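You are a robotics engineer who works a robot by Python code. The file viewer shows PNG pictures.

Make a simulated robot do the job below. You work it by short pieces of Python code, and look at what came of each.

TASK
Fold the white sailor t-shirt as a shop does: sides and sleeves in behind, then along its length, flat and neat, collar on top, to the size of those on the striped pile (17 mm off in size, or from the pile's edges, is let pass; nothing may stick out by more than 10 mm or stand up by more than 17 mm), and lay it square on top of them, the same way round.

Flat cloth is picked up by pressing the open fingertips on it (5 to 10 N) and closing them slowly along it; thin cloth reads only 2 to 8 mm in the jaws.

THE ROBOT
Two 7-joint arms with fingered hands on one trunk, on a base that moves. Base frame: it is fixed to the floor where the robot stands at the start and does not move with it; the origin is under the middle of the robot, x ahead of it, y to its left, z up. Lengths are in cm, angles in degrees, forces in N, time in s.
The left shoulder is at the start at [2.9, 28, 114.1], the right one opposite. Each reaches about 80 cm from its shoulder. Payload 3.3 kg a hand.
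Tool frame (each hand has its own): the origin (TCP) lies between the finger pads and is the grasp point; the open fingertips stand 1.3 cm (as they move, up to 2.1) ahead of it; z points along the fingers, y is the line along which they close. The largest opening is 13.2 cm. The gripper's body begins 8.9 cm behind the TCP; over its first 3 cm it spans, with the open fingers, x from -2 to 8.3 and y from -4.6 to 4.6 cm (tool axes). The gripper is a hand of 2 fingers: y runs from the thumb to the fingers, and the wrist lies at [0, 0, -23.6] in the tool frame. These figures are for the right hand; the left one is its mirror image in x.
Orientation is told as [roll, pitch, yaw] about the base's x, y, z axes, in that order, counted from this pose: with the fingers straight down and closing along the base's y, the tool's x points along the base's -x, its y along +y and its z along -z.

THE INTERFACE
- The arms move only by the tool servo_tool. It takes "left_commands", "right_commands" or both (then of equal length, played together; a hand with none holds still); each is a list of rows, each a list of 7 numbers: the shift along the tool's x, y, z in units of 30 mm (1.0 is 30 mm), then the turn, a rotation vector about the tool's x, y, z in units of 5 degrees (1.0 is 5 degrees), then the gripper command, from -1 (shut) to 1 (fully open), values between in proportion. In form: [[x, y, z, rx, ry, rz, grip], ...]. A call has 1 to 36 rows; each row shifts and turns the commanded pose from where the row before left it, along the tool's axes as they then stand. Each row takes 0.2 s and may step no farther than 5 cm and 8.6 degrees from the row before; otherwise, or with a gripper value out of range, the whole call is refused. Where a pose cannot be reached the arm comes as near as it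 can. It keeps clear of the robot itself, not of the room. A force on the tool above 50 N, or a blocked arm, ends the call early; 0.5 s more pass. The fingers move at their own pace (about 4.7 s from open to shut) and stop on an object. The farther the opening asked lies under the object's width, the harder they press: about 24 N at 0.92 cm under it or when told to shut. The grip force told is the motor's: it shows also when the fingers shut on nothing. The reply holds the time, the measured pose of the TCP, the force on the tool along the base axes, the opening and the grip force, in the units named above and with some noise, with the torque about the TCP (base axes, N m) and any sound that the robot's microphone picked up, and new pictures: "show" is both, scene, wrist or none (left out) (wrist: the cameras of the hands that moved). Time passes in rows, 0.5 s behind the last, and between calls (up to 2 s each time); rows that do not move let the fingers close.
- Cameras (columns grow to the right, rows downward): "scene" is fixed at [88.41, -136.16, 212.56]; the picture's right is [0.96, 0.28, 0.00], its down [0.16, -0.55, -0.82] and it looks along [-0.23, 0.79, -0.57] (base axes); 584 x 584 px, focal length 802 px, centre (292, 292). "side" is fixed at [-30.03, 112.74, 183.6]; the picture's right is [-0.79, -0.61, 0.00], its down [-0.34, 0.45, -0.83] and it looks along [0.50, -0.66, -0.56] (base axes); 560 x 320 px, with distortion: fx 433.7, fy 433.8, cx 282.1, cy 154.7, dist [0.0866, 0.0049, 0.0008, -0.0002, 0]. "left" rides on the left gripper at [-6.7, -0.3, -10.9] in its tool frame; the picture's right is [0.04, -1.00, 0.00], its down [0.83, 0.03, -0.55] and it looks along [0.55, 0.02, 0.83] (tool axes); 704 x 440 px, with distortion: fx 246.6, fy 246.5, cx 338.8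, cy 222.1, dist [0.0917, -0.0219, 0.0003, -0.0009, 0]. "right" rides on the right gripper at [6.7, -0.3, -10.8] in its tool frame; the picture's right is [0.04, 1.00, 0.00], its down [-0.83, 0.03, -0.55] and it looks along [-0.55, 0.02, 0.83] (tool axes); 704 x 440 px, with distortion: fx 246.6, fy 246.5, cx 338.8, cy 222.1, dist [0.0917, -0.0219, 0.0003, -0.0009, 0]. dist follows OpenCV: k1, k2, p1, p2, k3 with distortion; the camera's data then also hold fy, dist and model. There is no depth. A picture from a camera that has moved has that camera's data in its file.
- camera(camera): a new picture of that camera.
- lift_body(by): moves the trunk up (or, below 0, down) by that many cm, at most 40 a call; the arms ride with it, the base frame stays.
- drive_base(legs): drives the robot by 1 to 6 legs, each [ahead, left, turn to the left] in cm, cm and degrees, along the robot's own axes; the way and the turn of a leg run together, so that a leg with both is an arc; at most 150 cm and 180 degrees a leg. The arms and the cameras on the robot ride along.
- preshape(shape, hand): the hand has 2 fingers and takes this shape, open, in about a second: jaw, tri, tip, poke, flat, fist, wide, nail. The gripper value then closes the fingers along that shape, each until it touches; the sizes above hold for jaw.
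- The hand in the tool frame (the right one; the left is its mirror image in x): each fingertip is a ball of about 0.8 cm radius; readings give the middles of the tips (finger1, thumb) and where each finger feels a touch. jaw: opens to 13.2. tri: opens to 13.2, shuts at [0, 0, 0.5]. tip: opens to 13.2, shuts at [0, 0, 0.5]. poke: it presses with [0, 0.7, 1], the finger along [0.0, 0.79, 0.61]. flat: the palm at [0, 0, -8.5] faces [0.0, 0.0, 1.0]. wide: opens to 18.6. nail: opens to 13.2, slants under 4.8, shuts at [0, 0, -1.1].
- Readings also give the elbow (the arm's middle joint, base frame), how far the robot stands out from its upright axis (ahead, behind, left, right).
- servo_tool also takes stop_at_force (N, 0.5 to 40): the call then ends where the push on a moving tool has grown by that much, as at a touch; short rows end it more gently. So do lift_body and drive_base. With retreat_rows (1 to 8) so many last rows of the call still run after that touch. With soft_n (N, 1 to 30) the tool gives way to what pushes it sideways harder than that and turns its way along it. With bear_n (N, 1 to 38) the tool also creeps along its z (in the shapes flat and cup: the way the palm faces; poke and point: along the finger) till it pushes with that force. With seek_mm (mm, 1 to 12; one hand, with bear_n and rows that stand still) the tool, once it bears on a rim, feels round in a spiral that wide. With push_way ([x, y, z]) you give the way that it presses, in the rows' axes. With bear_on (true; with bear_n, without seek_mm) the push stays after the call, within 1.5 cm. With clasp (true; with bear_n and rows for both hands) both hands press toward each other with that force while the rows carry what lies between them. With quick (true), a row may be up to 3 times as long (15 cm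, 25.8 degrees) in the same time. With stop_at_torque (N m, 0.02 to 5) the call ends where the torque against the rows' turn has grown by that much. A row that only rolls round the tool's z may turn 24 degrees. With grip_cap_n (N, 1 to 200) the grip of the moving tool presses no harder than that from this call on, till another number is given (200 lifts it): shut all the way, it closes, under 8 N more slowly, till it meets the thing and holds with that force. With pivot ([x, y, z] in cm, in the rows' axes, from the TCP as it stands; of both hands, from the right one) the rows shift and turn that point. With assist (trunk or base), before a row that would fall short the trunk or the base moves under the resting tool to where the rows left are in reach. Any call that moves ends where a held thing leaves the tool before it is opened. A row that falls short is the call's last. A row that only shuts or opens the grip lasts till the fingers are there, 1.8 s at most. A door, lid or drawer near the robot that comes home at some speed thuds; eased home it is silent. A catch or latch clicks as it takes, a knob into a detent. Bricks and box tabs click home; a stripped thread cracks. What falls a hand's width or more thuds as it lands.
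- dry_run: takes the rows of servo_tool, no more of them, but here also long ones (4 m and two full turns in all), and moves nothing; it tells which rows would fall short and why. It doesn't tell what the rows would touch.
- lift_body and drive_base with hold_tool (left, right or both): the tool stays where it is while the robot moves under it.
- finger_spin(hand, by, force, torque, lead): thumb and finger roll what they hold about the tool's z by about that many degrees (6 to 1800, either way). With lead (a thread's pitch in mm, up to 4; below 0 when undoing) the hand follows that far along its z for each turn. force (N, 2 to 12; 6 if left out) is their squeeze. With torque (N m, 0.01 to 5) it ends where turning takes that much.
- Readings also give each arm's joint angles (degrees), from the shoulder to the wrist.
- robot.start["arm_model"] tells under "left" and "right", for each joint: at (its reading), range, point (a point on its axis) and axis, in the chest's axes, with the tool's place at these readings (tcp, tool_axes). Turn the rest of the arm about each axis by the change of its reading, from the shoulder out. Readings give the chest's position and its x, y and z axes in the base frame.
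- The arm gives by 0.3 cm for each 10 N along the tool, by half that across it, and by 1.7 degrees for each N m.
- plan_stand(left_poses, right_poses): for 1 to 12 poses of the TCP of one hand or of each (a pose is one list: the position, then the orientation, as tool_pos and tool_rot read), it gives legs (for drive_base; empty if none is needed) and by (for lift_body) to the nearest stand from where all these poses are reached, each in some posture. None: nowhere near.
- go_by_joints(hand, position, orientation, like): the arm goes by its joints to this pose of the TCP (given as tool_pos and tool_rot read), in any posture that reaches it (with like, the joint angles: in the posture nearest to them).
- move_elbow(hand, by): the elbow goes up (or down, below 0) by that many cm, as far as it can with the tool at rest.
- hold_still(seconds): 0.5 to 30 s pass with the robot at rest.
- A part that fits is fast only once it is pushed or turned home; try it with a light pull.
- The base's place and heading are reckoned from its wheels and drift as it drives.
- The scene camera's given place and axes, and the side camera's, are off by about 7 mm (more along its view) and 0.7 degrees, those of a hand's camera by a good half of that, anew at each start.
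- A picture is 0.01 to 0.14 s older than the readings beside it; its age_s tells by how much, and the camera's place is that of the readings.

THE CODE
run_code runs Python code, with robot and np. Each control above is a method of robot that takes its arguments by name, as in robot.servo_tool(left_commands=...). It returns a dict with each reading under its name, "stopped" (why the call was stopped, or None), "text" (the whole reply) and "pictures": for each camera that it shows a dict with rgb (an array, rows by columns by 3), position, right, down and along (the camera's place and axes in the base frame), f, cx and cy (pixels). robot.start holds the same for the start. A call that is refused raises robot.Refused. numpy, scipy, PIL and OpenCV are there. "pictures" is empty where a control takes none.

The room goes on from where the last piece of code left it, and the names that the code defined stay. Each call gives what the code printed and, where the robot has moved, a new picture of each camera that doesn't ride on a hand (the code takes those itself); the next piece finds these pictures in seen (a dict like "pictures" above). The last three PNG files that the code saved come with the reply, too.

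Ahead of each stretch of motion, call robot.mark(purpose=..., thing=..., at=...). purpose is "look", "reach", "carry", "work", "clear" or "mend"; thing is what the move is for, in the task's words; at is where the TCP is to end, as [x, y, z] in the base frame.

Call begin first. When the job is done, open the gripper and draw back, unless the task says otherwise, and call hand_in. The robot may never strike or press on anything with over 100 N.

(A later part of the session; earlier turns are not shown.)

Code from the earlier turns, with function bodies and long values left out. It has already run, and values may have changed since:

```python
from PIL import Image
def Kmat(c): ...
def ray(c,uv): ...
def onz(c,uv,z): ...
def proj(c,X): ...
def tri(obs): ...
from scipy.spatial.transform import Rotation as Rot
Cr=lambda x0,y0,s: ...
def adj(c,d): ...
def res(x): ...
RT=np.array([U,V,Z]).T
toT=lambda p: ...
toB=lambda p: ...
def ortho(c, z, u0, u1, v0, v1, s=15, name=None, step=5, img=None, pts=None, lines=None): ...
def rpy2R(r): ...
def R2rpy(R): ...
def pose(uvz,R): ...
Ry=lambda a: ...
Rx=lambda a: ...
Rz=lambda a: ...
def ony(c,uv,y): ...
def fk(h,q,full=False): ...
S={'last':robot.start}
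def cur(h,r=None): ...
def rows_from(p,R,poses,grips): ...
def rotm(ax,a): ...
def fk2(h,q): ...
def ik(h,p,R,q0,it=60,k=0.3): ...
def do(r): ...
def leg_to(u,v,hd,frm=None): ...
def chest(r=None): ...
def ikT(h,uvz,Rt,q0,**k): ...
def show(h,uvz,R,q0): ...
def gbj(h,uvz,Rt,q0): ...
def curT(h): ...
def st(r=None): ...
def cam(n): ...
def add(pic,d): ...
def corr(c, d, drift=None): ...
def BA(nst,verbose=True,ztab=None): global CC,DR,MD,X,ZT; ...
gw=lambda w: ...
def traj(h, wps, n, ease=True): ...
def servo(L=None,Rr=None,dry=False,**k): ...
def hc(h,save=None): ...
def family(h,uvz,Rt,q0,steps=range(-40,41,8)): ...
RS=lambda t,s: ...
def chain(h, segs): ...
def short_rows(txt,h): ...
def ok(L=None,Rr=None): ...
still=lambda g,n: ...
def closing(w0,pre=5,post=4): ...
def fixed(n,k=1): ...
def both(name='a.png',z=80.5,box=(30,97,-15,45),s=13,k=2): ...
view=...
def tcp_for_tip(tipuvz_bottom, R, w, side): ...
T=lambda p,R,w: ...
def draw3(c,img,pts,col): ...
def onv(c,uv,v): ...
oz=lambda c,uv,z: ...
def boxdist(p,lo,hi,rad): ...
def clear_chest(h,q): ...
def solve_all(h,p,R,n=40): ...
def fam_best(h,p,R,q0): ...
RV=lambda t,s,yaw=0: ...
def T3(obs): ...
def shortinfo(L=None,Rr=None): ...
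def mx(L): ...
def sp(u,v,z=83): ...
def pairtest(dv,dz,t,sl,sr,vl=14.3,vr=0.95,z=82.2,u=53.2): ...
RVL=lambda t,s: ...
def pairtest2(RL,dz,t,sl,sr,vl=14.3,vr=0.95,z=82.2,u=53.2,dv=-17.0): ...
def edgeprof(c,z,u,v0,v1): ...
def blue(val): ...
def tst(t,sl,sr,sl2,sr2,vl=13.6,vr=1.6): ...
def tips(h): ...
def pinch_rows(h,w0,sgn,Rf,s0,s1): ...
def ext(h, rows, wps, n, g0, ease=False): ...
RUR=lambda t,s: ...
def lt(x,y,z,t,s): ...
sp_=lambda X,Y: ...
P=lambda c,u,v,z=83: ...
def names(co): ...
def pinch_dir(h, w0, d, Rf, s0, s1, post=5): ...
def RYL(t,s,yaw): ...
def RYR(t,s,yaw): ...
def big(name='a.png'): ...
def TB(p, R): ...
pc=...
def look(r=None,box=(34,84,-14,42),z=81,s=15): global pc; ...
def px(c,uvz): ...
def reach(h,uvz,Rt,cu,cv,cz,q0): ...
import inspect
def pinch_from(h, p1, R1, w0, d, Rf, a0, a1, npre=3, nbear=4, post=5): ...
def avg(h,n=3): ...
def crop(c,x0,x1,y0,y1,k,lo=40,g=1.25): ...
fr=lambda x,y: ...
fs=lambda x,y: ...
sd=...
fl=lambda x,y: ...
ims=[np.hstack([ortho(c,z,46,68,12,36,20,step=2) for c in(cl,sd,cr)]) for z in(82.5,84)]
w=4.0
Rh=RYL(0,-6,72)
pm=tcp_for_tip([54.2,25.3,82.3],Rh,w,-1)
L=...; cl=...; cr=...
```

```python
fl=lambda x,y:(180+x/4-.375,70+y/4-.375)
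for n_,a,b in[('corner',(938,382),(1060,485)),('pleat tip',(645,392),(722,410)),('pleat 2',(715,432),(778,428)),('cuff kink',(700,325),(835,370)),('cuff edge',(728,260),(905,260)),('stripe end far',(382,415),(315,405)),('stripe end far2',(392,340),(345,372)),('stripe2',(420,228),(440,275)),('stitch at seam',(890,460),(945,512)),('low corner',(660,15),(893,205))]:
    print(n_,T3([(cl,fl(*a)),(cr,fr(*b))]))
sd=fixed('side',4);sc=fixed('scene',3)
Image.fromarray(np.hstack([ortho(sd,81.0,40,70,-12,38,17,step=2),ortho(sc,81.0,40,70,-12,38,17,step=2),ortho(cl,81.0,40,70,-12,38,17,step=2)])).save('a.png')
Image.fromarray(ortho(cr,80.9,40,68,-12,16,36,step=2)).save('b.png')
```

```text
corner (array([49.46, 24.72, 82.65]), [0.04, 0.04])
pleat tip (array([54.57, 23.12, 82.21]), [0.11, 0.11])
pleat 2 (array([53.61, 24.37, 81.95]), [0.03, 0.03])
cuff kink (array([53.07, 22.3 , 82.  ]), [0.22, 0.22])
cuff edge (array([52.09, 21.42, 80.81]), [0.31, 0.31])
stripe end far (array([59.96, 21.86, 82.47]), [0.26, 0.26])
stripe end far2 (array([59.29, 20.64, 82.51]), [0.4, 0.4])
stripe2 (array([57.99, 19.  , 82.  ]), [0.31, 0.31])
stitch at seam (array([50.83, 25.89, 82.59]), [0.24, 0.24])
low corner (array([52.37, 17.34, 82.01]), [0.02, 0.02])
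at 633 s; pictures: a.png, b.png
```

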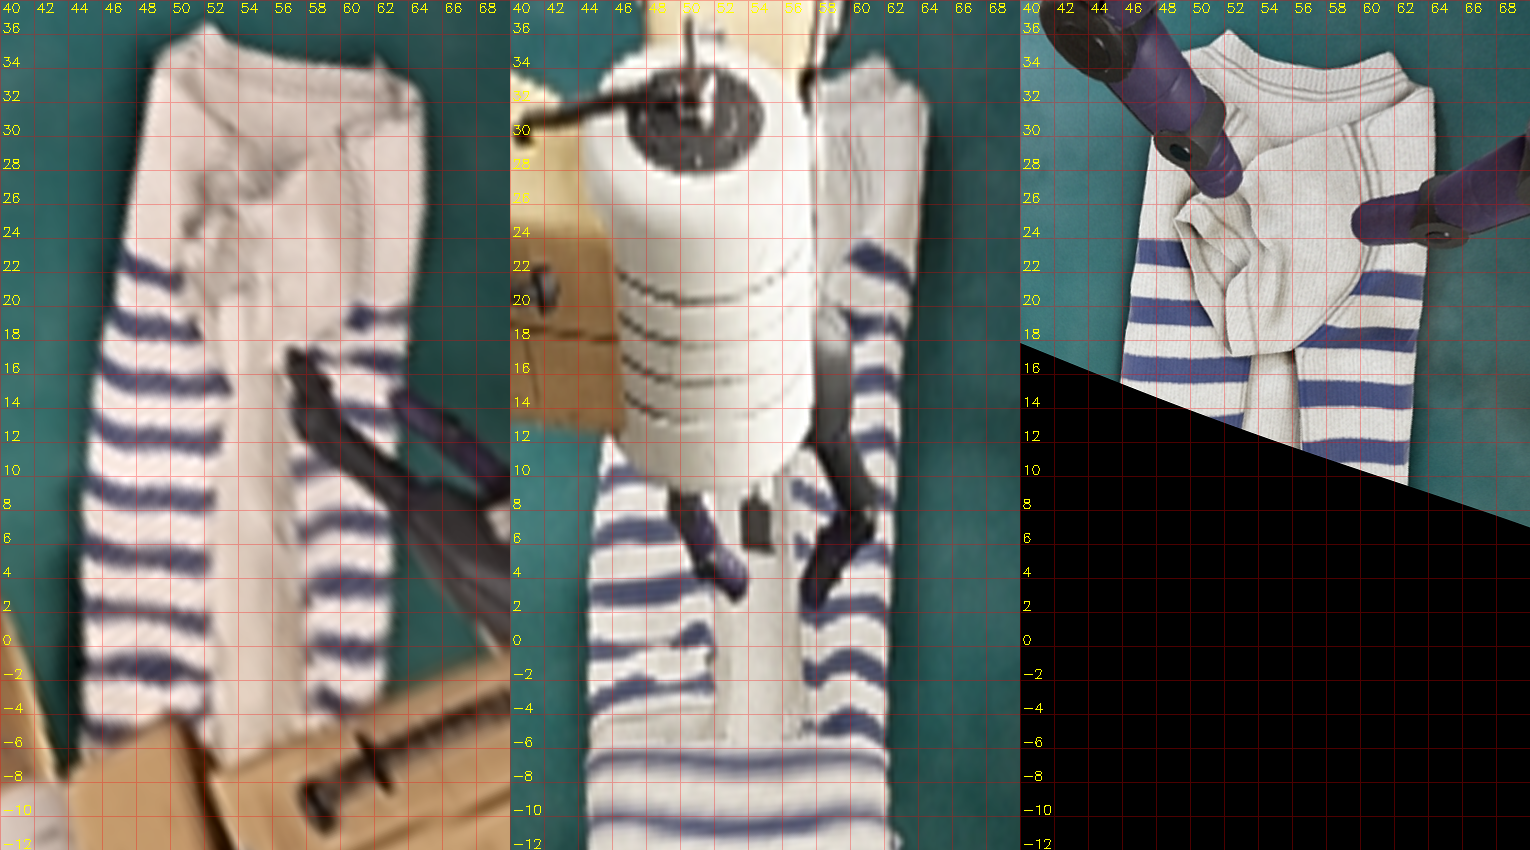

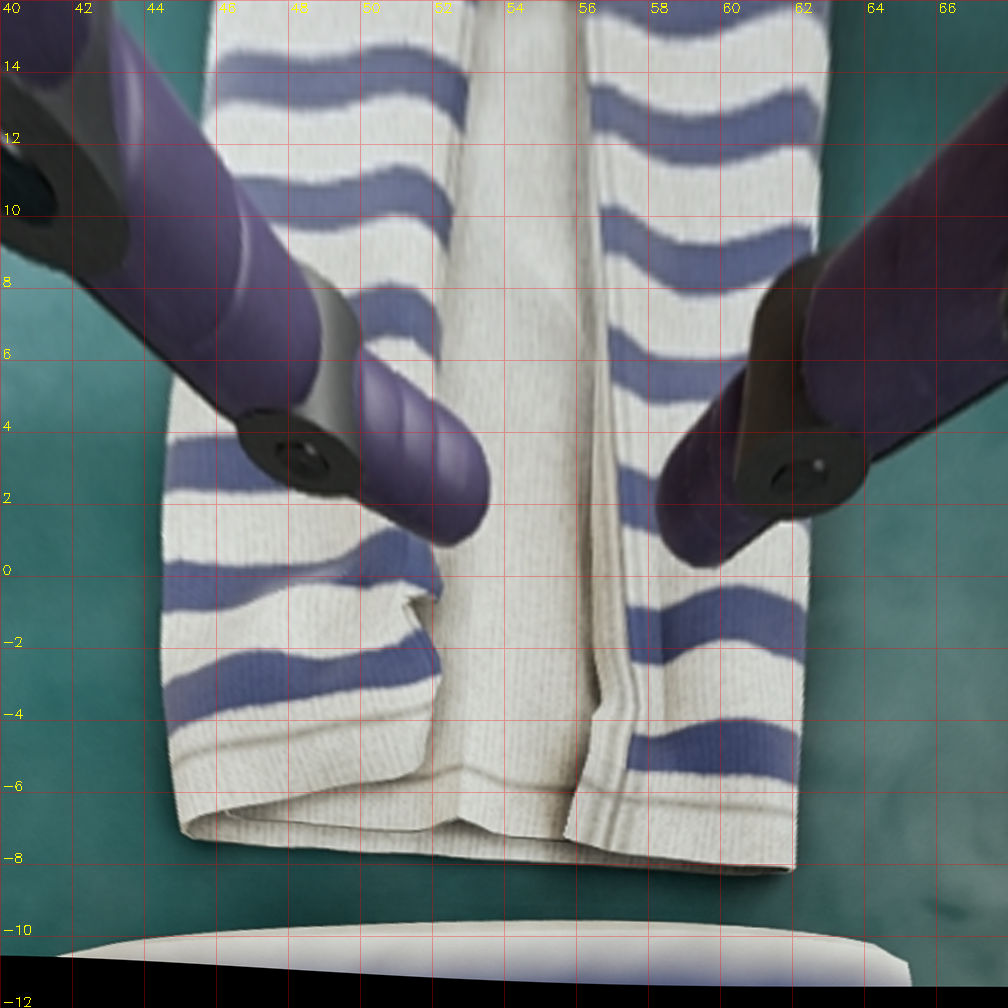

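```python
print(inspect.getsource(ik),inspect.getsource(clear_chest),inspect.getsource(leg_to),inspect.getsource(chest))
cp,cR=chest();print(toT(cp),RT.T@cR)
r=S['last'];print(r['robot x, y, heading'],toT(list(r['robot x, y, heading'][:2])+[0]))
qL=np.array(r['left_joint angles']);qR=np.array(r['right_joint angles'])
print(reach('left',*curT('left'),*toT(cp),qL),reach('right',*curT('right'),*toT(cp),qR))
print([k for k in r if k not in('text','pictures')])
```

```text
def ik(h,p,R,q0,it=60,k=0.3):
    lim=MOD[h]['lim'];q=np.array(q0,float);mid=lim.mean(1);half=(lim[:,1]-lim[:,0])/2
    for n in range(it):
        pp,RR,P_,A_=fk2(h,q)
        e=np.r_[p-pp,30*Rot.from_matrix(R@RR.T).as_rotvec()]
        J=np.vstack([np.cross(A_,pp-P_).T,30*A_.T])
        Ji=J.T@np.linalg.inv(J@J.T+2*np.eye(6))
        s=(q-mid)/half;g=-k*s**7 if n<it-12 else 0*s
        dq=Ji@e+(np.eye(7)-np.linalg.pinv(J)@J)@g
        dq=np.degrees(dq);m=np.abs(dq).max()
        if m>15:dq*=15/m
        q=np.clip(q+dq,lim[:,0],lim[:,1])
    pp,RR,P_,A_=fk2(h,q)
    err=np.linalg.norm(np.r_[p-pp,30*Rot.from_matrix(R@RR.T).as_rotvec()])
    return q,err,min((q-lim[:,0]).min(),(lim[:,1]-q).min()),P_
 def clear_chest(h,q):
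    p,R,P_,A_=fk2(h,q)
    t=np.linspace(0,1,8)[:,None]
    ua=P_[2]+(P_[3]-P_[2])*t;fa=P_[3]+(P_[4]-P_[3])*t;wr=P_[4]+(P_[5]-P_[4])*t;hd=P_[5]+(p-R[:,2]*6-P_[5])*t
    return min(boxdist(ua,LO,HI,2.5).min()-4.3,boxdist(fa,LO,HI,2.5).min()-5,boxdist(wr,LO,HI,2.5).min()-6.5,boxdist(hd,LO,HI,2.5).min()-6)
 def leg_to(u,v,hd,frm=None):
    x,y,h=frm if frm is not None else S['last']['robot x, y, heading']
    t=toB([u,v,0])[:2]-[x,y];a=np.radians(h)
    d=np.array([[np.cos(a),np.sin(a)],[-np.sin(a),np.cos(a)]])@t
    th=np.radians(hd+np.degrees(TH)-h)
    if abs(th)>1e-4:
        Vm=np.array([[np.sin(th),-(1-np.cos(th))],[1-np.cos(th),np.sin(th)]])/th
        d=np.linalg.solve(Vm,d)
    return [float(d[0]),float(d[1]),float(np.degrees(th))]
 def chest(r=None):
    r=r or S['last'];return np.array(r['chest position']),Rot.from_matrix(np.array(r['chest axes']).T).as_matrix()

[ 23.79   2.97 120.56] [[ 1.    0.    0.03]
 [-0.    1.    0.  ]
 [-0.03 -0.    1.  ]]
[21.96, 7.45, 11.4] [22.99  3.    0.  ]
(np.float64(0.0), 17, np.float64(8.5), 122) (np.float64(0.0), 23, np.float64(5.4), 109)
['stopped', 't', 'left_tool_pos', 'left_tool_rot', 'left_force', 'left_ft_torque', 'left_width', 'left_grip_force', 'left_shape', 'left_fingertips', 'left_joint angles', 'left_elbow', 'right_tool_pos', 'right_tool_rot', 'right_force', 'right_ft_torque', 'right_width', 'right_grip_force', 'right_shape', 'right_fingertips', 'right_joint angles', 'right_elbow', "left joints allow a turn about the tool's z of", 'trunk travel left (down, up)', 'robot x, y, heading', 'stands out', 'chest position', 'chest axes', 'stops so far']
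at 633 s; pictures: none, as the robot has not moved
```

```python
def segs(h,q,c):
    p,R,P_,A_=fk2(h,q);t=np.linspace(0,1,6)[:,None]
    sx=-1 if h=='left' else 1
    pts=[P_[2]+(P_[3]-P_[2])*t,P_[3]+(P_[4]-P_[3])*t,P_[4]+(P_[5]-P_[4])*t,P_[5]+(p-R[:,2]*11-P_[5])*t,
         np.array([p+R@[sx*6.5,0,-11.5],p+R@[0,4.5,-5],p+R@[0,-4.5,-5]])]
    rad=np.r_[[4.5]*6,[5]*6,[6]*6,[5]*6,[3,1.5,1.5]]
    return np.vstack(pts)+c,rad
def track(PL,PR,cs,qL,qR,verbose=False):
    out=[]
    for (pl,Rl),(pr,Rr_),c in zip(PL,PR,cs):
        c=np.array(c,float)
        qL,eL,mL,_=ik('left',np.array(pl,float)-c,Rl,qL,it=40);qR,eR,mR,_=ik('right',np.array(pr,float)-c,Rr_,qR,it=40)
        a,ra=segs('left',qL,c);b,rb=segs('right',qR,c)
        d=(np.linalg.norm(a[:,None]-b[None],axis=2)-ra[:,None]-rb[None]).min()
        out.append([eL,mL,clear_chest('left',qL),eR,mR,clear_chest('right',qR),d])
        if verbose: print(np.round(out[-1],1),np.round(qL),np.round(qR))
    o=np.array(out);return np.round([o[:,0].max(),o[:,1].min(),o[:,2].min(),o[:,3].max(),o[:,4].min(),o[:,5].min(),o[:,6].min()],1),qL,qR
path=[(-4.8,81.5),(-7,90),(-12,98),(-20,99),(-26,94),(-28.8,88)]
import time;t0=time.time()
for which in('Lnear','Lfar'):
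  uL,uR=(45.5,61.3) if which=='Lnear' else (61.3,45.5)
  for sL,sR in[(-30,10)]:
    for cu in(23.8,16):
      for cv in(-4,-12):
        for cz in(124,134):
            PL=[([uL,v,z],RYL(0,sL,90)) for v,z in path];PR=[([uR,v,z],RYR(0,sR,90)) for v,z in path]
            print(which,sL,sR,cu,cv,cz,track(PL,PR,[(cu,cv,cz)]*6,qL,qR)[0])
print(time.time()-t0)
```

```text
Lnear -30 10 23.8 -4 124 [16.4  0.  -2.3  0.  18.5  2.8  4.3]
Lnear -30 10 23.8 -4 134 [ 7.8  0.  -4.   0.  12.6  1.5  4.2]
Lnear -30 10 23.8 -12 124 [18.   0.  -0.3  1.2  0.  -0.3  4.3]
Lnear -30 10 23.8 -12 134 [ 5.1  0.  -2.  11.5  0.  -0.7  4.1]
Lnear -30 10 16 -4 124 [11.6  0.  -1.4  0.   3.2  0.3  4.1]
Lnear -30 10 16 -4 134 [15.4  0.  -2.6 18.4  0.  -0.6  3.4]
Lnear -30 10 16 -12 124 [ 6.2  0.   0.  15.7  0.  -0.2  4.1]
Lnear -30 10 16 -12 134 [ 0.   4.8 -1.  20.1  0.  -0.2  4.6]
Lfar -30 10 23.8 -4 124 [21.9  0.  -0.7  3.9  0.   2.7  2.8]
Lfar -30 10 23.8 -4 134 [25.8  0.  -1.6  0.   3.8  3.1  4.6]
Lfar -30 10 23.8 -12 124 [ 0.   2.2 -0.4  0.   0.8  0.6  4.6]
Lfar -30 10 23.8 -12 134 [ 6.8  0.  -1.8  0.   8.8  0.1  4.6]
Lfar -30 10 16 -4 124 [21.9  0.  -0.6  0.  14.9  3.2  4.6]
Lfar -30 10 16 -4 134 [16.9  0.  -0.6  0.  20.2  2.9  4. ]
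Lfar -30 10 16 -12 124 [12.1  0.  -0.5  0.   6.7  0.8  4.6]
Lfar -30 10 16 -12 134 [ 8.8  0.  -0.7  0.   4.2 -0.5  4.6]
2.2714099884033203
at 633 s; pictures: none, as the robot has not moved
```

```python
path=[(-4.8,81.5),(-6,87),(-8.5,94),(-13,100),(-20,100),(-26,94.5),(-28.8,88)]
res=[];t0=time.time()
for which in('Lnear','Lfar'):
  uL,uR=(45.5,61.3) if which=='Lnear' else (61.3,45.5)
  for yL in(90,-90):
    for sL,sR in[(-22,10),(-35,0)]:
      for cu in(23.8,18):
        for cv in(-8,-14,-20):
          for cz in(128,136,144):
            PL=[([uL,v,z],RYL(0,sL,yL)) for v,z in path];PR=[([uR,v,z],RYR(0,sR,90)) for v,z in path]
            q0=qL.copy()
            if yL<0:q0[6]-=180
            o=track(PL,PR,[(cu,cv,cz)]*7,q0,qR)[0]
            sc_=min(o[1],o[4],10*o[2]+8,10*o[5]+8)-10*(o[0]+o[3])
            res.append((sc_,which,yL,sL,sR,cu,cv,cz,o))
res.sort(key=lambda a:-a[0])
for x in res[:16]:print(x)
print(time.time()-t0)
```

```text
(np.float64(-38.0), 'Lfar', -90, -22, 10, 23.8, -14, 128, array([ 3.8,  0. , -0.6,  0. ,  3.1, -0.3,  4.3]))
(np.float64(-56.0), 'Lfar', 90, -22, 10, 23.8, -14, 128, array([ 5.5,  0. , -0.9,  0. ,  3.1, -0.3,  4.3]))
(np.float64(-63.0), 'Lfar', -90, -35, 0, 23.8, -8, 128, array([ 6.3,  0. , -0.7,  0. ,  2.1, -0.1,  4.4]))
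(np.float64(-79.0), 'Lnear', -90, -22, 10, 23.8, -8, 128, array([ 7.5,  0. , -1.2,  0. ,  8. ,  0.9,  3.5]))
(np.float64(-79.0), 'Lfar', 90, -35, 0, 23.8, -8, 128, array([ 7.8,  0. , -0.9,  0. ,  2.1, -0.1,  4.4]))
(np.float64(-91.0), 'Lnear', -90, -35, 0, 23.8, -8, 128, array([ 0. ,  7.2, -0.3,  9.1,  0. , -0.3,  4.4]))
(np.float64(-91.0), 'Lfar', 90, -35, 0, 23.8, -14, 128, array([ 0. , 10.4,  0.6,  9. ,  0. , -0.9,  3.7]))
(np.float64(-91.0), 'Lfar', -90, -35, 0, 23.8, -14, 128, array([ 0. , 12.3,  1.2,  9. ,  0. , -0.9,  3.7]))
(np.float64(-98.0), 'Lfar', 90, -22, 10, 18, -14, 136, array([ 8.5,  0. , -0.8,  0.1,  0. , -2. ,  4.3]))
(np.float64(-102.0), 'Lfar', 90, -22, 10, 23.8, -20, 128, array([ 0. ,  3. ,  1.2,  9.6,  0. , -1.4,  3.3]))
(np.float64(-102.0), 'Lfar', -90, -22, 10, 23.8, -20, 128, array([ 0. , 13.5,  1.5,  9.6,  0. , -1.4,  3.3]))
(np.float64(-104.0), 'Lfar', 90, -22, 10, 23.8, -14, 136, array([ 9.4,  0. , -1.8,  0. ,  5. , -1.4,  4.3]))
(np.float64(-110.0), 'Lnear', -90, -22, 10, 23.8, -14, 128, array([ 0. ,  5. ,  0.1, 11. ,  0. , -0.3,  4.3]))
(np.float64(-115.0), 'Lfar', -90, -35, 0, 18, -14, 128, array([ 0.2,  0. , -0.6, 11.3,  0. , -0.8,  4.1]))
(np.float64(-123.0), 'Lfar', 90, -35, 0, 18, -8, 136, array([11.9,  0. , -0.8,  0. ,  2. , -1.2,  4.4]))
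(np.float64(-123.0), 'Lfar', -90, -22, 10, 18, -14, 128, array([12.3,  0. , -0.5,  0. ,  2.7, -0.3,  4.3]))
28.227083206176758
at 633 s; pictures: none, as the robot has not moved
```

```python
res=[];t0=time.time()
for which in('Lnear','Lfar'):
  uL,uR=(45.5,61.3) if which=='Lnear' else (61.3,45.5)
  for sL,sR in[(-22,10),(-32,10),(-35,0)]:
      for cu in(23.8,):
        for cv0 in(-5,):
          for cz in(121,126,131,136):
           for a in(6,12):
            b=20-a
            pth=[(-4.8,81.5,cv0,cz),(-5,81.5+a,cv0,cz),(-20,101.5,cv0-15,cz+b),(-25,96,cv0-15,cz+b),(-28.8,88,cv0-15,cz+b)]
            PL=[([uL,v,z],RYL(0,sL,90)) for v,z,_,_ in pth];PR=[([uR,v,z],RYR(0,sR,90)) for v,z,_,_ in pth]
            o=track(PL,PR,[(cu,c1,c2) for _,_,c1,c2 in pth],qL,qR)[0]
            sc_=min(o[1],o[4],10*o[2]+8,10*o[5]+8)-10*(o[0]+o[3])
            res.append((round(sc_),which,sL,sR,cu,cv0,cz,a,o))
res.sort(key=lambda a:-a[0])
for x in res[:16]:print(x)
print(time.time()-t0,r['trunk travel left (down, up)'])
```

```text
(16, 'Lfar', -32, 10, 23.8, -5, 121, 6, array([ 0. , 15.7,  1.6,  0. , 16.3,  2.3,  4.7]))
(15, 'Lfar', -32, 10, 23.8, -5, 126, 12, array([ 0. , 15.3,  1.8,  0. , 16.4,  2.3,  4.7]))
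(13, 'Lnear', -32, 10, 23.8, -5, 131, 6, array([ 0. , 18.3,  0.7,  0. , 13.3,  1.7,  4.7]))
(12, 'Lfar', -32, 10, 23.8, -5, 131, 12, array([ 0. , 12.1,  0.6,  0. , 16.4,  2.4,  4.7]))
(9, 'Lfar', -22, 10, 23.8, -5, 126, 12, array([ 0. ,  8.7,  0.4,  0. , 16.4,  2.3,  4.3]))
(9, 'Lfar', -32, 10, 23.8, -5, 121, 12, array([ 0. ,  8.6,  2.3,  0. , 16.5,  2.4,  4.7]))
(9, 'Lfar', -32, 10, 23.8, -5, 126, 6, array([ 0. ,  9.7,  0.1,  0. , 16.6,  2.4,  4.7]))
(8, 'Lfar', -22, 10, 23.8, -5, 121, 6, array([ 0. ,  8.4,  0.2,  0. , 16.3,  2.3,  4.3]))
(7, 'Lfar', -35, 0, 23.8, -5, 126, 12, array([ 0. , 16.6,  2.1,  0. ,  6.6,  0.8,  4.4]))
(6, 'Lfar', -35, 0, 23.8, -5, 121, 6, array([ 0. , 17. ,  1.9,  0. ,  5.7,  0.8,  4.4]))
(6, 'Lfar', -35, 0, 23.8, -5, 121, 12, array([ 0. , 10.8,  2.6,  0. ,  5.7,  0.8,  4.4]))
(6, 'Lfar', -35, 0, 23.8, -5, 126, 6, array([ 0. , 11.8,  0.5,  0. ,  6. ,  0.8,  4.4]))
(6, 'Lfar', -35, 0, 23.8, -5, 131, 12, array([ 0. , 14.1,  0.9,  0. ,  6. ,  0.8,  4.4]))
(4, 'Lnear', -32, 10, 23.8, -5, 136, 12, array([ 0. , 17.2,  1. ,  0. ,  4.4, -0.2,  4.7]))
(3, 'Lnear', -35, 0, 23.8, -5, 126, 6, array([0. , 8. , 2.1, 0. , 2.6, 0.2, 4.4]))
(2, 'Lnear', -32, 10, 23.8, -5, 126, 6, array([ 0. ,  1.6,  2.1,  0. , 16.4,  2.3,  4.7]))
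4.535399436950684 [-48.7, 27.3]
at 633 s; pictures: none, as the robot has not moved
```

```python
w=3.9
RLg=RYL(-2,-32,88);RRg=RYR(2,10,90)
pLg=tcp_for_tip((59.0,-5.0,81.9),RLg,w,-1);pRg=tcp_for_tip((47.7,-4.1,82.1),RRg,w,-1)
print(pLg,pRg)
robot.mark(purpose='reach',thing='both hem corners of the white sailor t-shirt',at=list(map(float,toB(pLg-[0,0,1.4]))))
r=do(robot.drive_base(legs=[leg_to(23.1,-5,0)],hold_tool='right'));st();print(toT(list(r['robot x, y, heading'][:2])+[0]),r['robot x, y, heading'],toT(r['chest position']))
n=22
L=traj('left',[(.72,pLg+[-.3,2.2,3.6],RYL(-2,-30,86),gw(w)),(1,pLg,RLg,gw(w))],n)
Rr=traj('right',[(.65,pRg+[.6,0,3.2],RRg,gw(w)),(1,pRg,RRg,gw(w))],n)
print(mx(L),mx(Rr))
if ok(L,Rr):
    r=servo(L,Rr,show='both');print(tips('left'),tips('right'))
    look(r,box=(36,76,-24,32),z=81,s=15)
```

```text
[61.81 -4.87 83.09] [44.88 -4.17 83.3 ]
t 635.2 stopped None
left [55.05 16.18 89.67] z-axis [-0.03 -0.21 -0.98] y [ 0.95 -0.3   0.04] F [-0.02 -2.65  1.9 ] w 4.14 gf 0.0 q [106.3, 42.1, -113.1, 123.8, -61.5, 5.5, 152.8] tips [[0.01, 2.81, 0.5], [-0.01, -2.93, 0.35]]
right [56.04 -3.82 87.95] z-axis [ 0.01  0.21 -0.98] y [-1.    0.07  0.01] F [ 0.06 -0.22 -0.2 ] w 2.61 gf 0.1 q [92.5, 0.0, -97.8, 95.4, -69.8, -1.1, 9.2] tips [[-0.02, 2.1, 0.53], [0.03, -2.2, 0.49]]
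[23.04 -4.93  0.  ] [23.56, -0.32, 10.9] [ 23.91  -4.83 120.56]
(1.98, 2.17) (1.17, 0.58)
t 640.1 stopped None
left [61.78 -4.98 83.1 ] z-axis [-0.04 -0.53 -0.85] y [ 1.   -0.05 -0.01] F [ 1.24 -2.49  1.1 ] w 4.08 gf 0.0 q [84.2, 15.7, -106.5, 87.7, -41.7, 5.8, 159.4] tips [[0.01, 2.81, 0.5], [-0.09, -2.81, 0.3]]
right [44.87 -4.25 83.31] z-axis [ 0.03  0.18 -0.98] y [-1.    0.01 -0.03] F [-0.12 -0.08  0.1 ] w 3.75 gf 0.1 q [90.1, -9.0, -107.0, 115.2, -67.7, -15.5, 31.8] tips [[-0.01, 2.73, 0.63], [0.0, -2.74, 0.54]]
[array([64.57, -5.38, 82.64]), array([58.96, -5.07, 82.93])] [array([42.16, -4.12, 82.6 ]), array([47.62, -4.18, 82.87])]
at 640 s; pictures: scene, side, a.png, b.png, c.png
```

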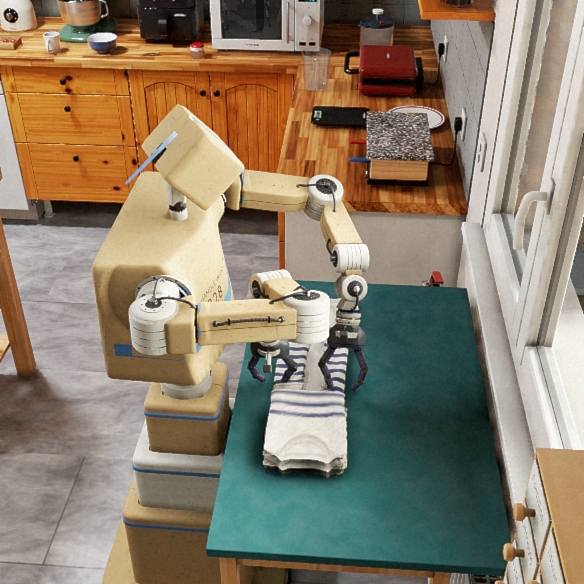

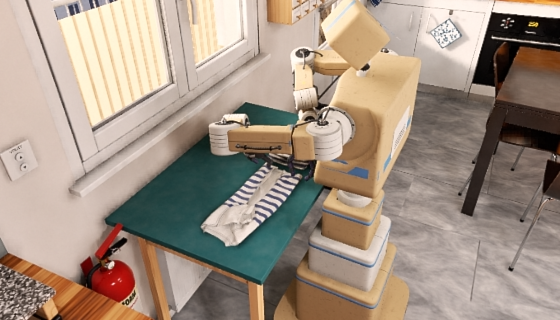

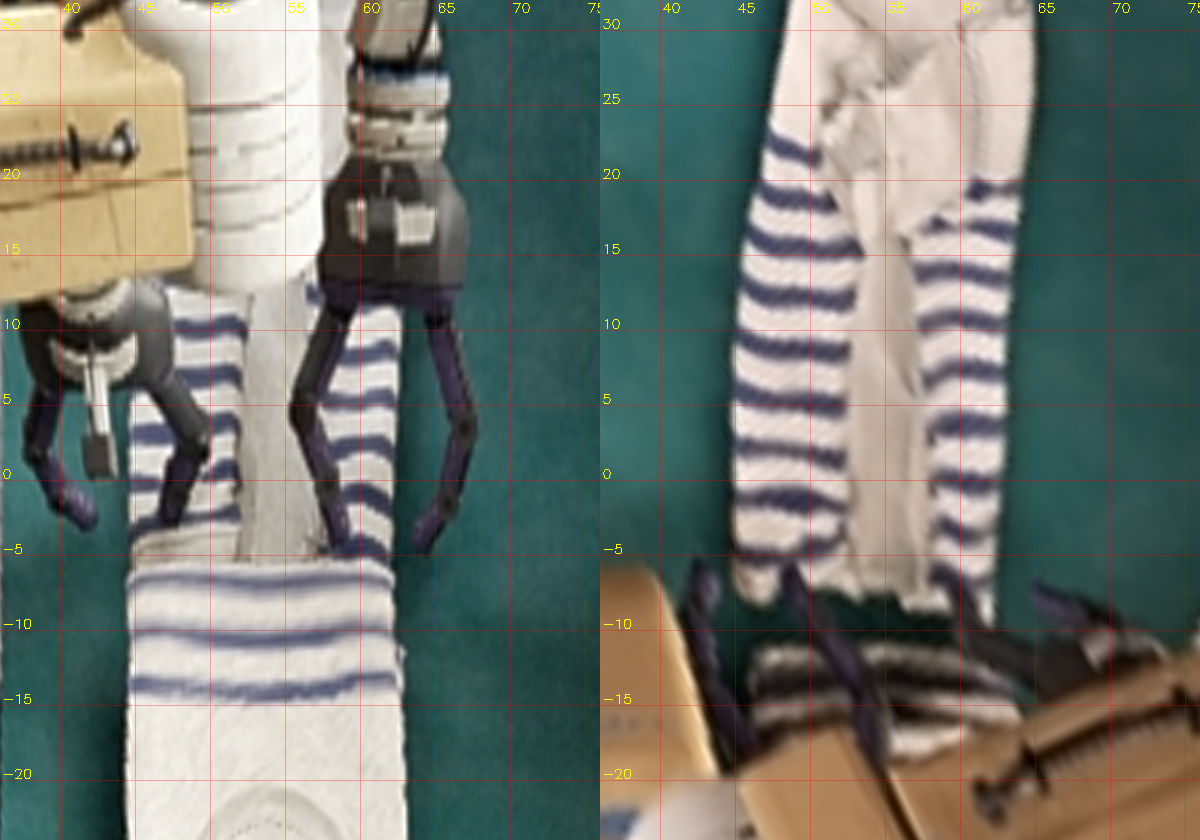

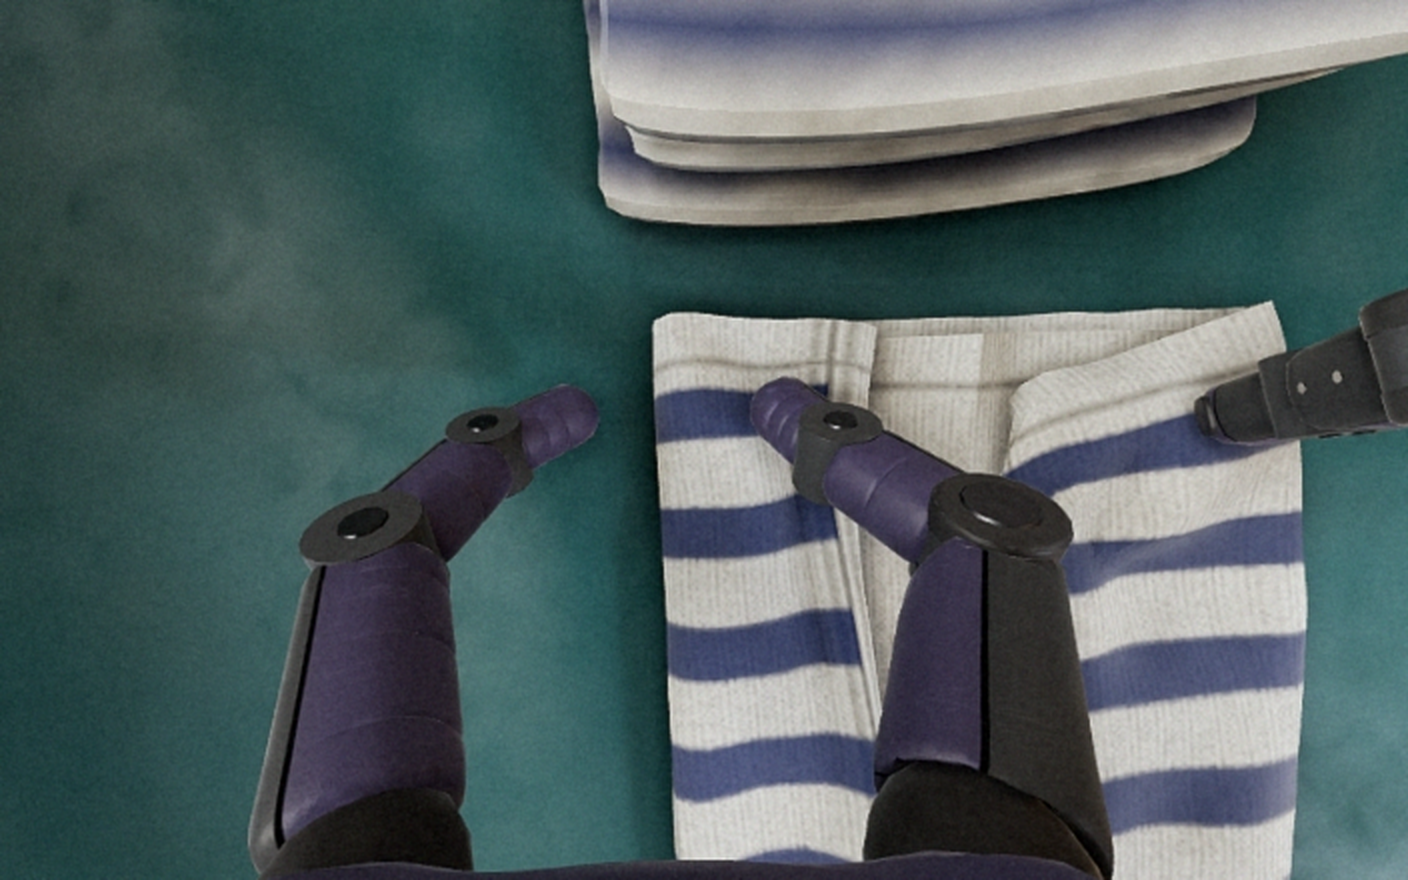

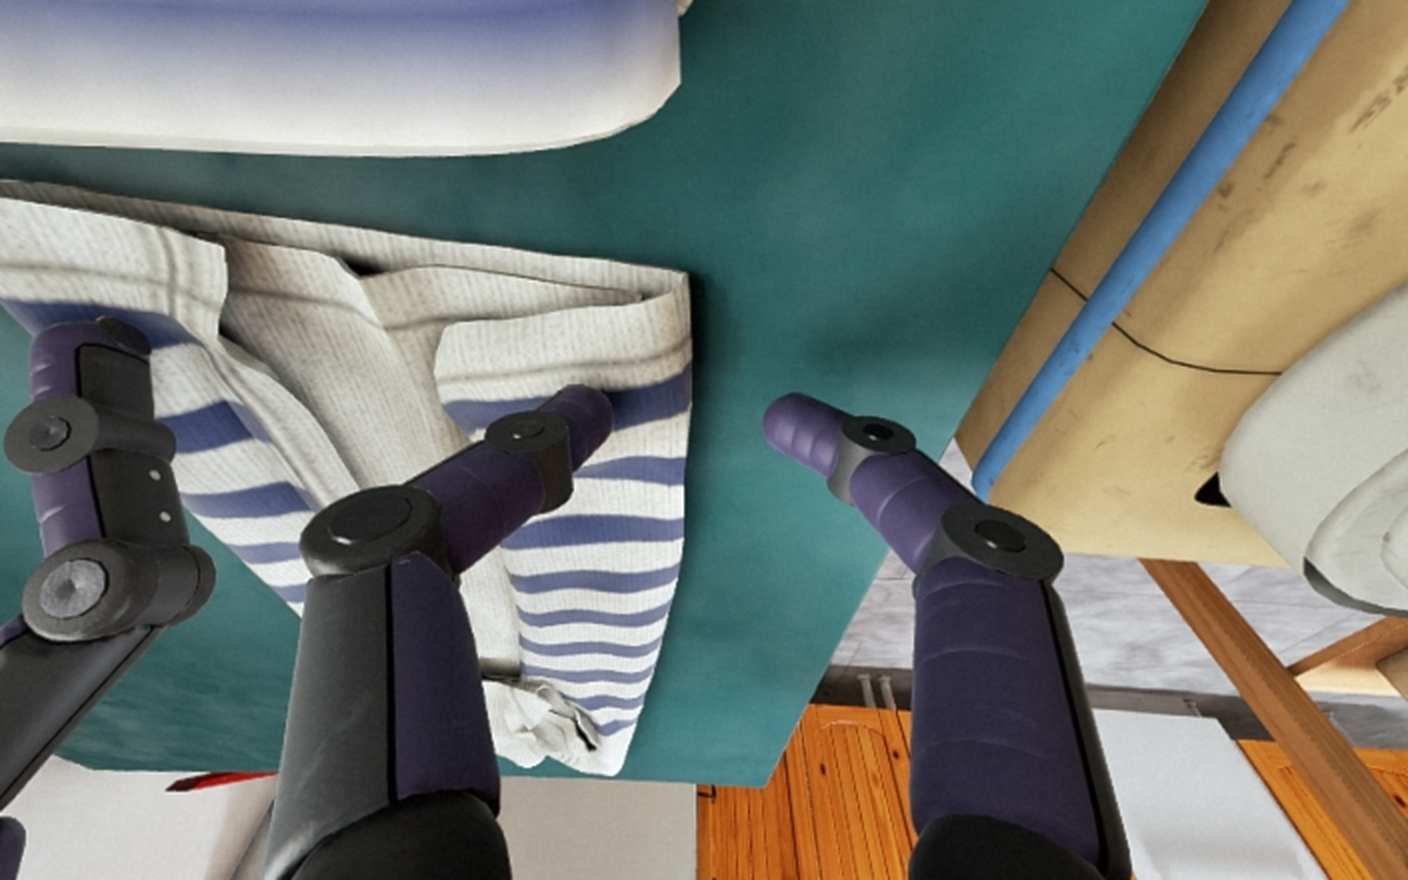

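```python
A=ortho(pc['left'],80.9,42,68,-14,6,27,step=2);B=ortho(pc['right'],80.9,40,66,-14,6,27,step=2)
Image.fromarray(np.hstack([A,B])).save('d.png')
def pinch2(h,p1,R1,w0,d,Rf,a0,a1,npre=4,nbear=5,post=4,extra=0.6):
    p0,Ra=curT(h);d=np.array(d,float);poses=[];gs=[]
    for i in range(npre):
        f=(i+1)/npre
        poses.append((p0+(p1-p0)*f,Rot.from_rotvec(Rot.from_matrix(R1@Ra.T).as_rotvec()*f).as_matrix()@Ra));gs.append(gw(w0))
    for i in range(nbear): poses.append((p1,R1));gs.append(gw(w0))
    ws=[];w=w0
    while w-0.36>1.15:
        w-=0.36;ws+=[w,w]
    for i,w_ in enumerate(ws):
        f=(1/(w_+1.7)-1/(w0+1.7))/(1/(ws[-1]+1.7)-1/(w0+1.7))
        poses.append((p1+d*(i+1)*0.09,Rf(a0+(a1-a0)*f)));gs.append(gw(w_))
    pe,Re=poses[-1]
    for f in(.5,1): poses.append((pe+d*extra*f,Re));gs.append(-1)
    return rows_from(p0,Ra,poses,gs)+still(-1,post)
pL0,_=curT('left');pR0,_=curT('right')
L=pinch2('left',pL0+[0,.35,-1.05],RYL(-1,-32,88),w,[-1,0,0],lambda a:RYL(a,-32,88),-1,-3,extra=.3)
Rr=pinch2('right',pR0+[0,0,-1.15],RYR(1.2,10,90),w,[1,0,0],lambda a:RYR(a,10,90),1.2,3,extra=.3)
print(len(L),mx(L),mx(Rr))
Lt=traj('left',[(1,pL0+[-1.6,-.2,-2],RYL(-3,-32,88),gw(w))],4);Rt_=traj('right',[(1,pR0+[1.6,0,-2.1],RYR(3,10,90),gw(w))],4)
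if ok(Lt,Rt_) and ok(L,Rr):
    t0=S['last']['t']
    r=servo(L,Rr,bear_n=9,show='wrist')
    print(r['t']-t0,tips('left'),tips('right'))
    pc={k:corr(v,MD[k]) for k,v in r['pictures'].items()};view(pc)
```

```text
29 (0.28, 0.47) (0.29, 0.42)
t 646.1 stopped None
left [60.37 -5.23 81.52] z-axis [-0.05 -0.53 -0.85] y [ 1.   -0.06 -0.02] F [ 2.51 -1.73 10.1 ] w 0.0 gf 24.3 q [81.3, 15.7, -106.3, 88.1, -41.0, 4.0, 158.1] tips [[-0.02, 0.79, 0.6], [-0.02, -0.82, 0.35]]
right [46.41 -3.98 81.41] z-axis [ 0.05  0.18 -0.98] y [-1.    0.01 -0.05] F [-1.16 -0.69 10.5 ] w 1.11 gf 24.1 q [87.7, -8.7, -109.4, 110.3, -65.7, -17.3, 26.2] tips [[-0.05, 0.83, 0.19], [-0.01, -0.69, 0.29]]
left_mean force [3.1, -0.44, 12.66]
right_mean force [-1.15, -1.0, 9.0]
6.0 [array([61.12, -5.61, 81.01]), array([59.53, -5.39, 81.25])] [array([45.59, -3.89, 81.19]), array([47.11, -3.92, 81.16])]
at 646 s; pictures: scene, side, d.png, b.png, c.png
```

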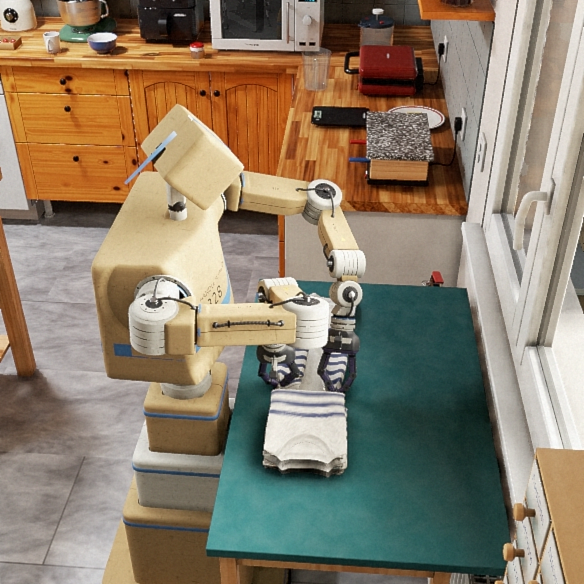

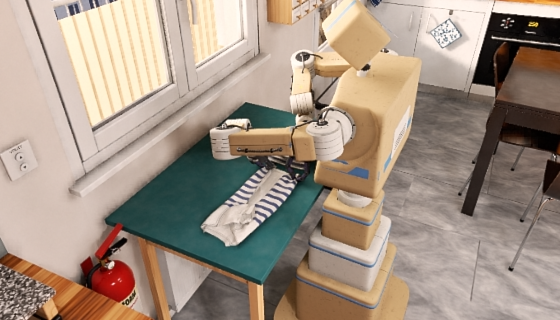

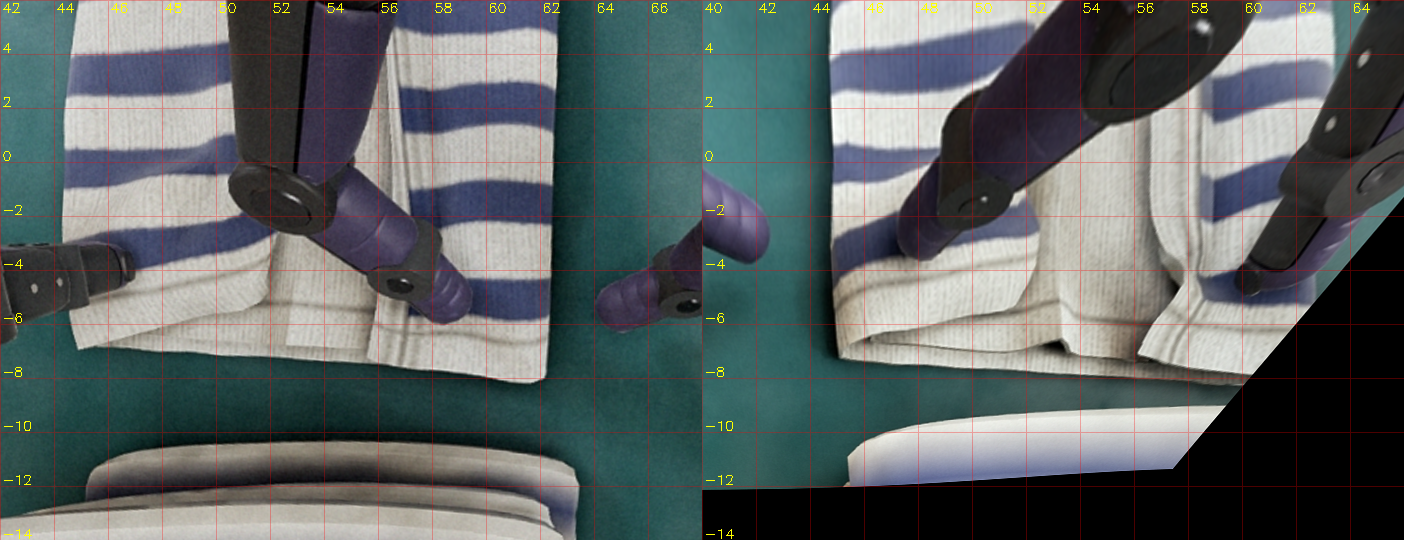

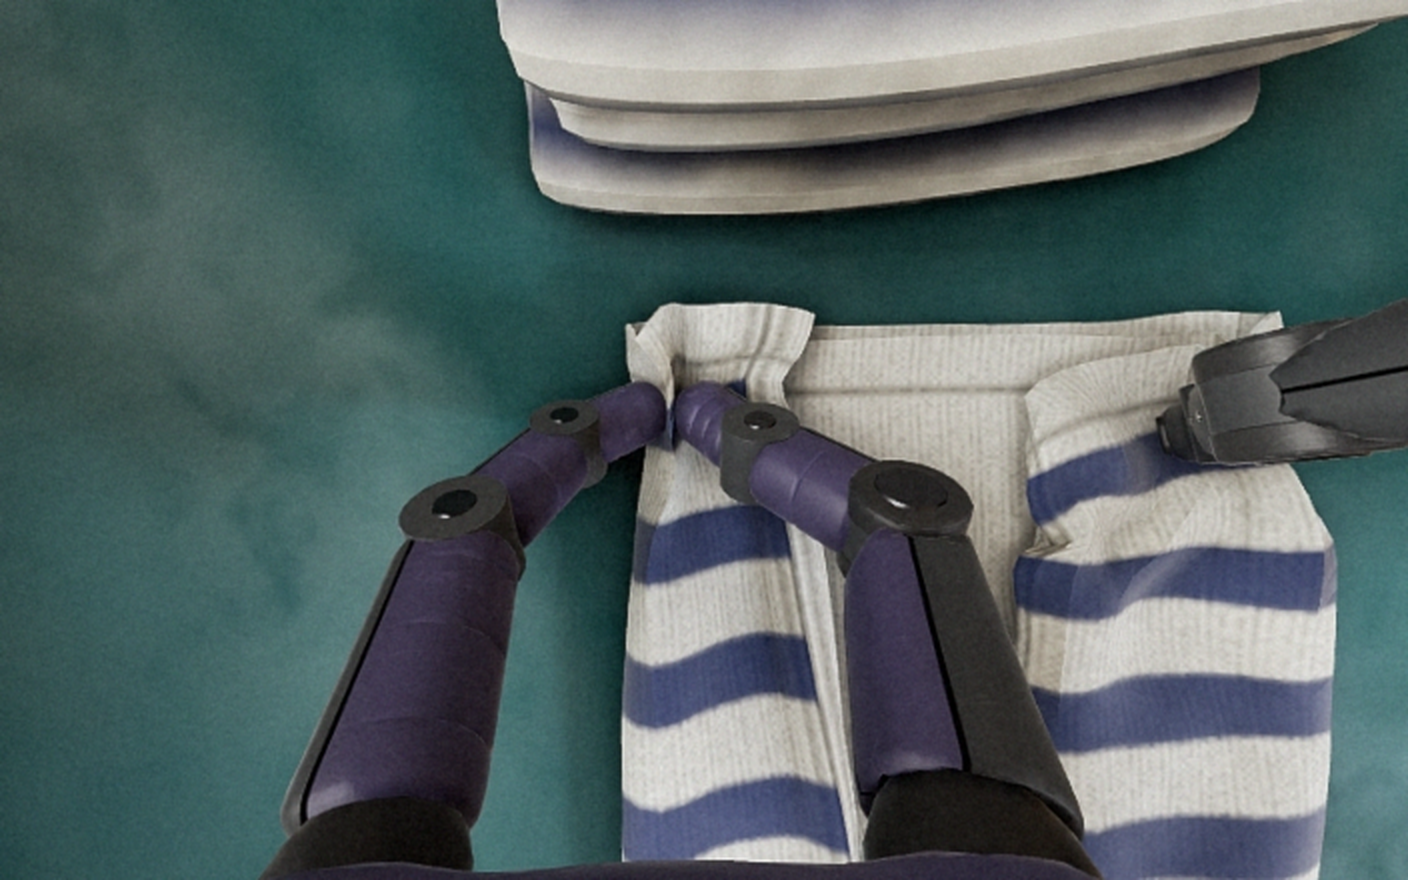

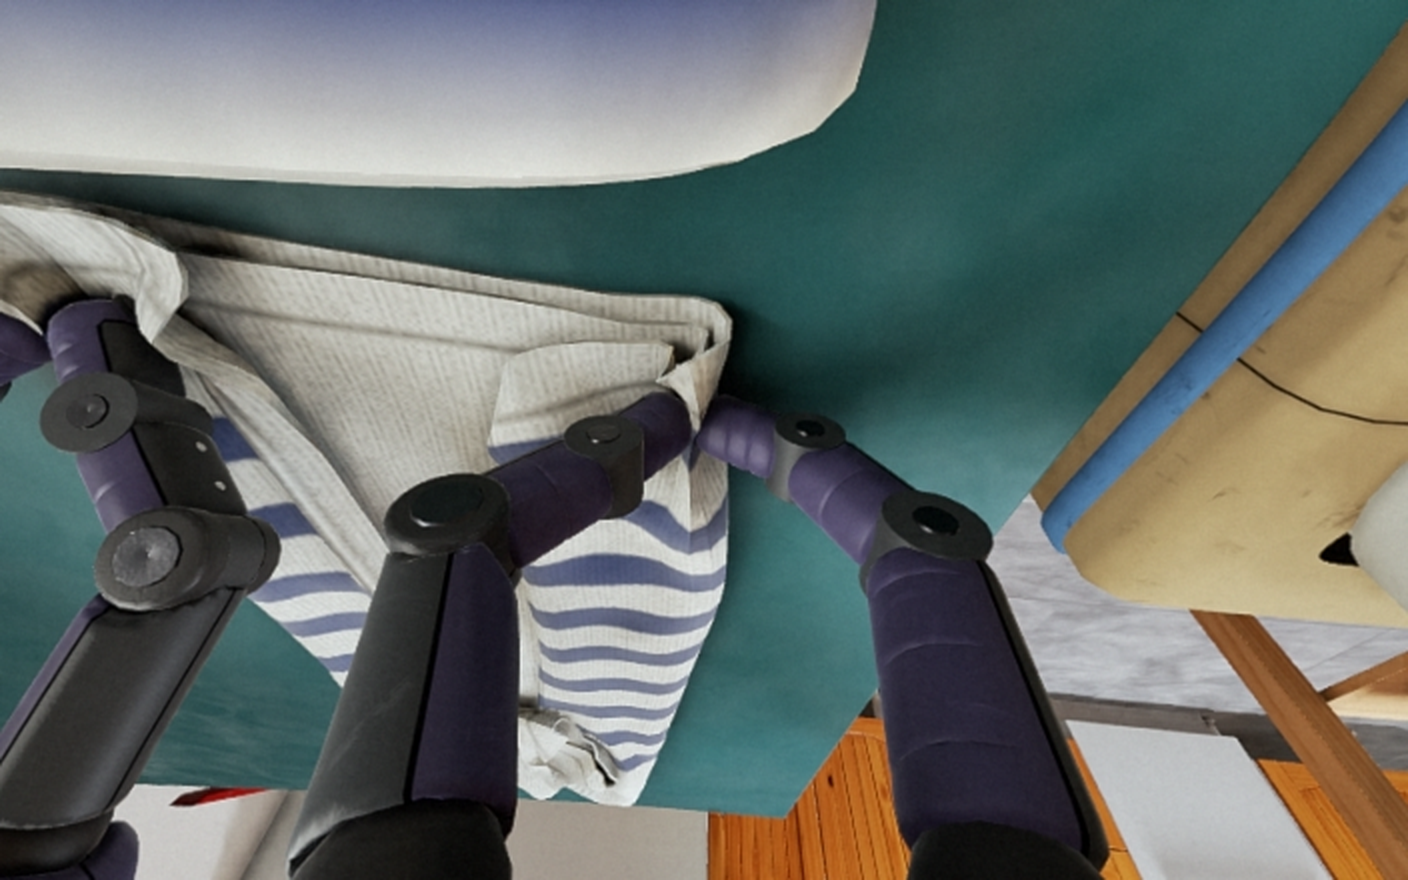

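```python
pL0,_=curT('left');pR0,_=curT('right')
L=traj('left',[(.4,pL0+[-.1,.2,1.8],RYL(-3,-32,88),-1),(1,[60.4,-4.9,87.6],RYL(-2,-32,89),-1)],14)
Rr=traj('right',[(.4,pR0+[.1,0,1.8],RYR(3,10,90),-1),(1,[46.7,-4.6,87.5],RYR(2,8,91),-1)],14)
print(mx(L),mx(Rr))
if ok(L,Rr):
    robot.mark(purpose='carry',thing='hem half of the white sailor t-shirt, onto the striped pile',at=list(map(float,toB([60.8,-27.8,88]))))
    r=servo(L,Rr,show='both');look(r,box=(36,76,-24,40),z=81,s=13)
```

```text
(0.73, 0.26) (0.74, 0.45)
t 649.3 stopped None
left [60.29 -4.82 87.25] z-axis [-0.04 -0.53 -0.85] y [ 1.   -0.03 -0.03] F [ 1.47 -2.84  0.9 ] w 0.0 gf 11.0 q [87.3, 18.6, -101.0, 96.2, -47.6, 4.0, 166.0] tips [[-0.02, 0.79, 0.6], [-0.1, -0.85, 0.39]]
right [46.78 -4.63 87.24] z-axis [ 0.04  0.14 -0.99] y [-1.   -0.01 -0.04] F [ 0.02  0.1  -0.4 ] w 1.08 gf 24.0 q [96.0, -7.9, -101.2, 114.6, -71.7, -6.8, 30.9] tips [[-0.05, 0.83, 0.19], [0.07, -0.77, 0.27]]
at 649 s; pictures: scene, side, a.png, b.png, c.png
```

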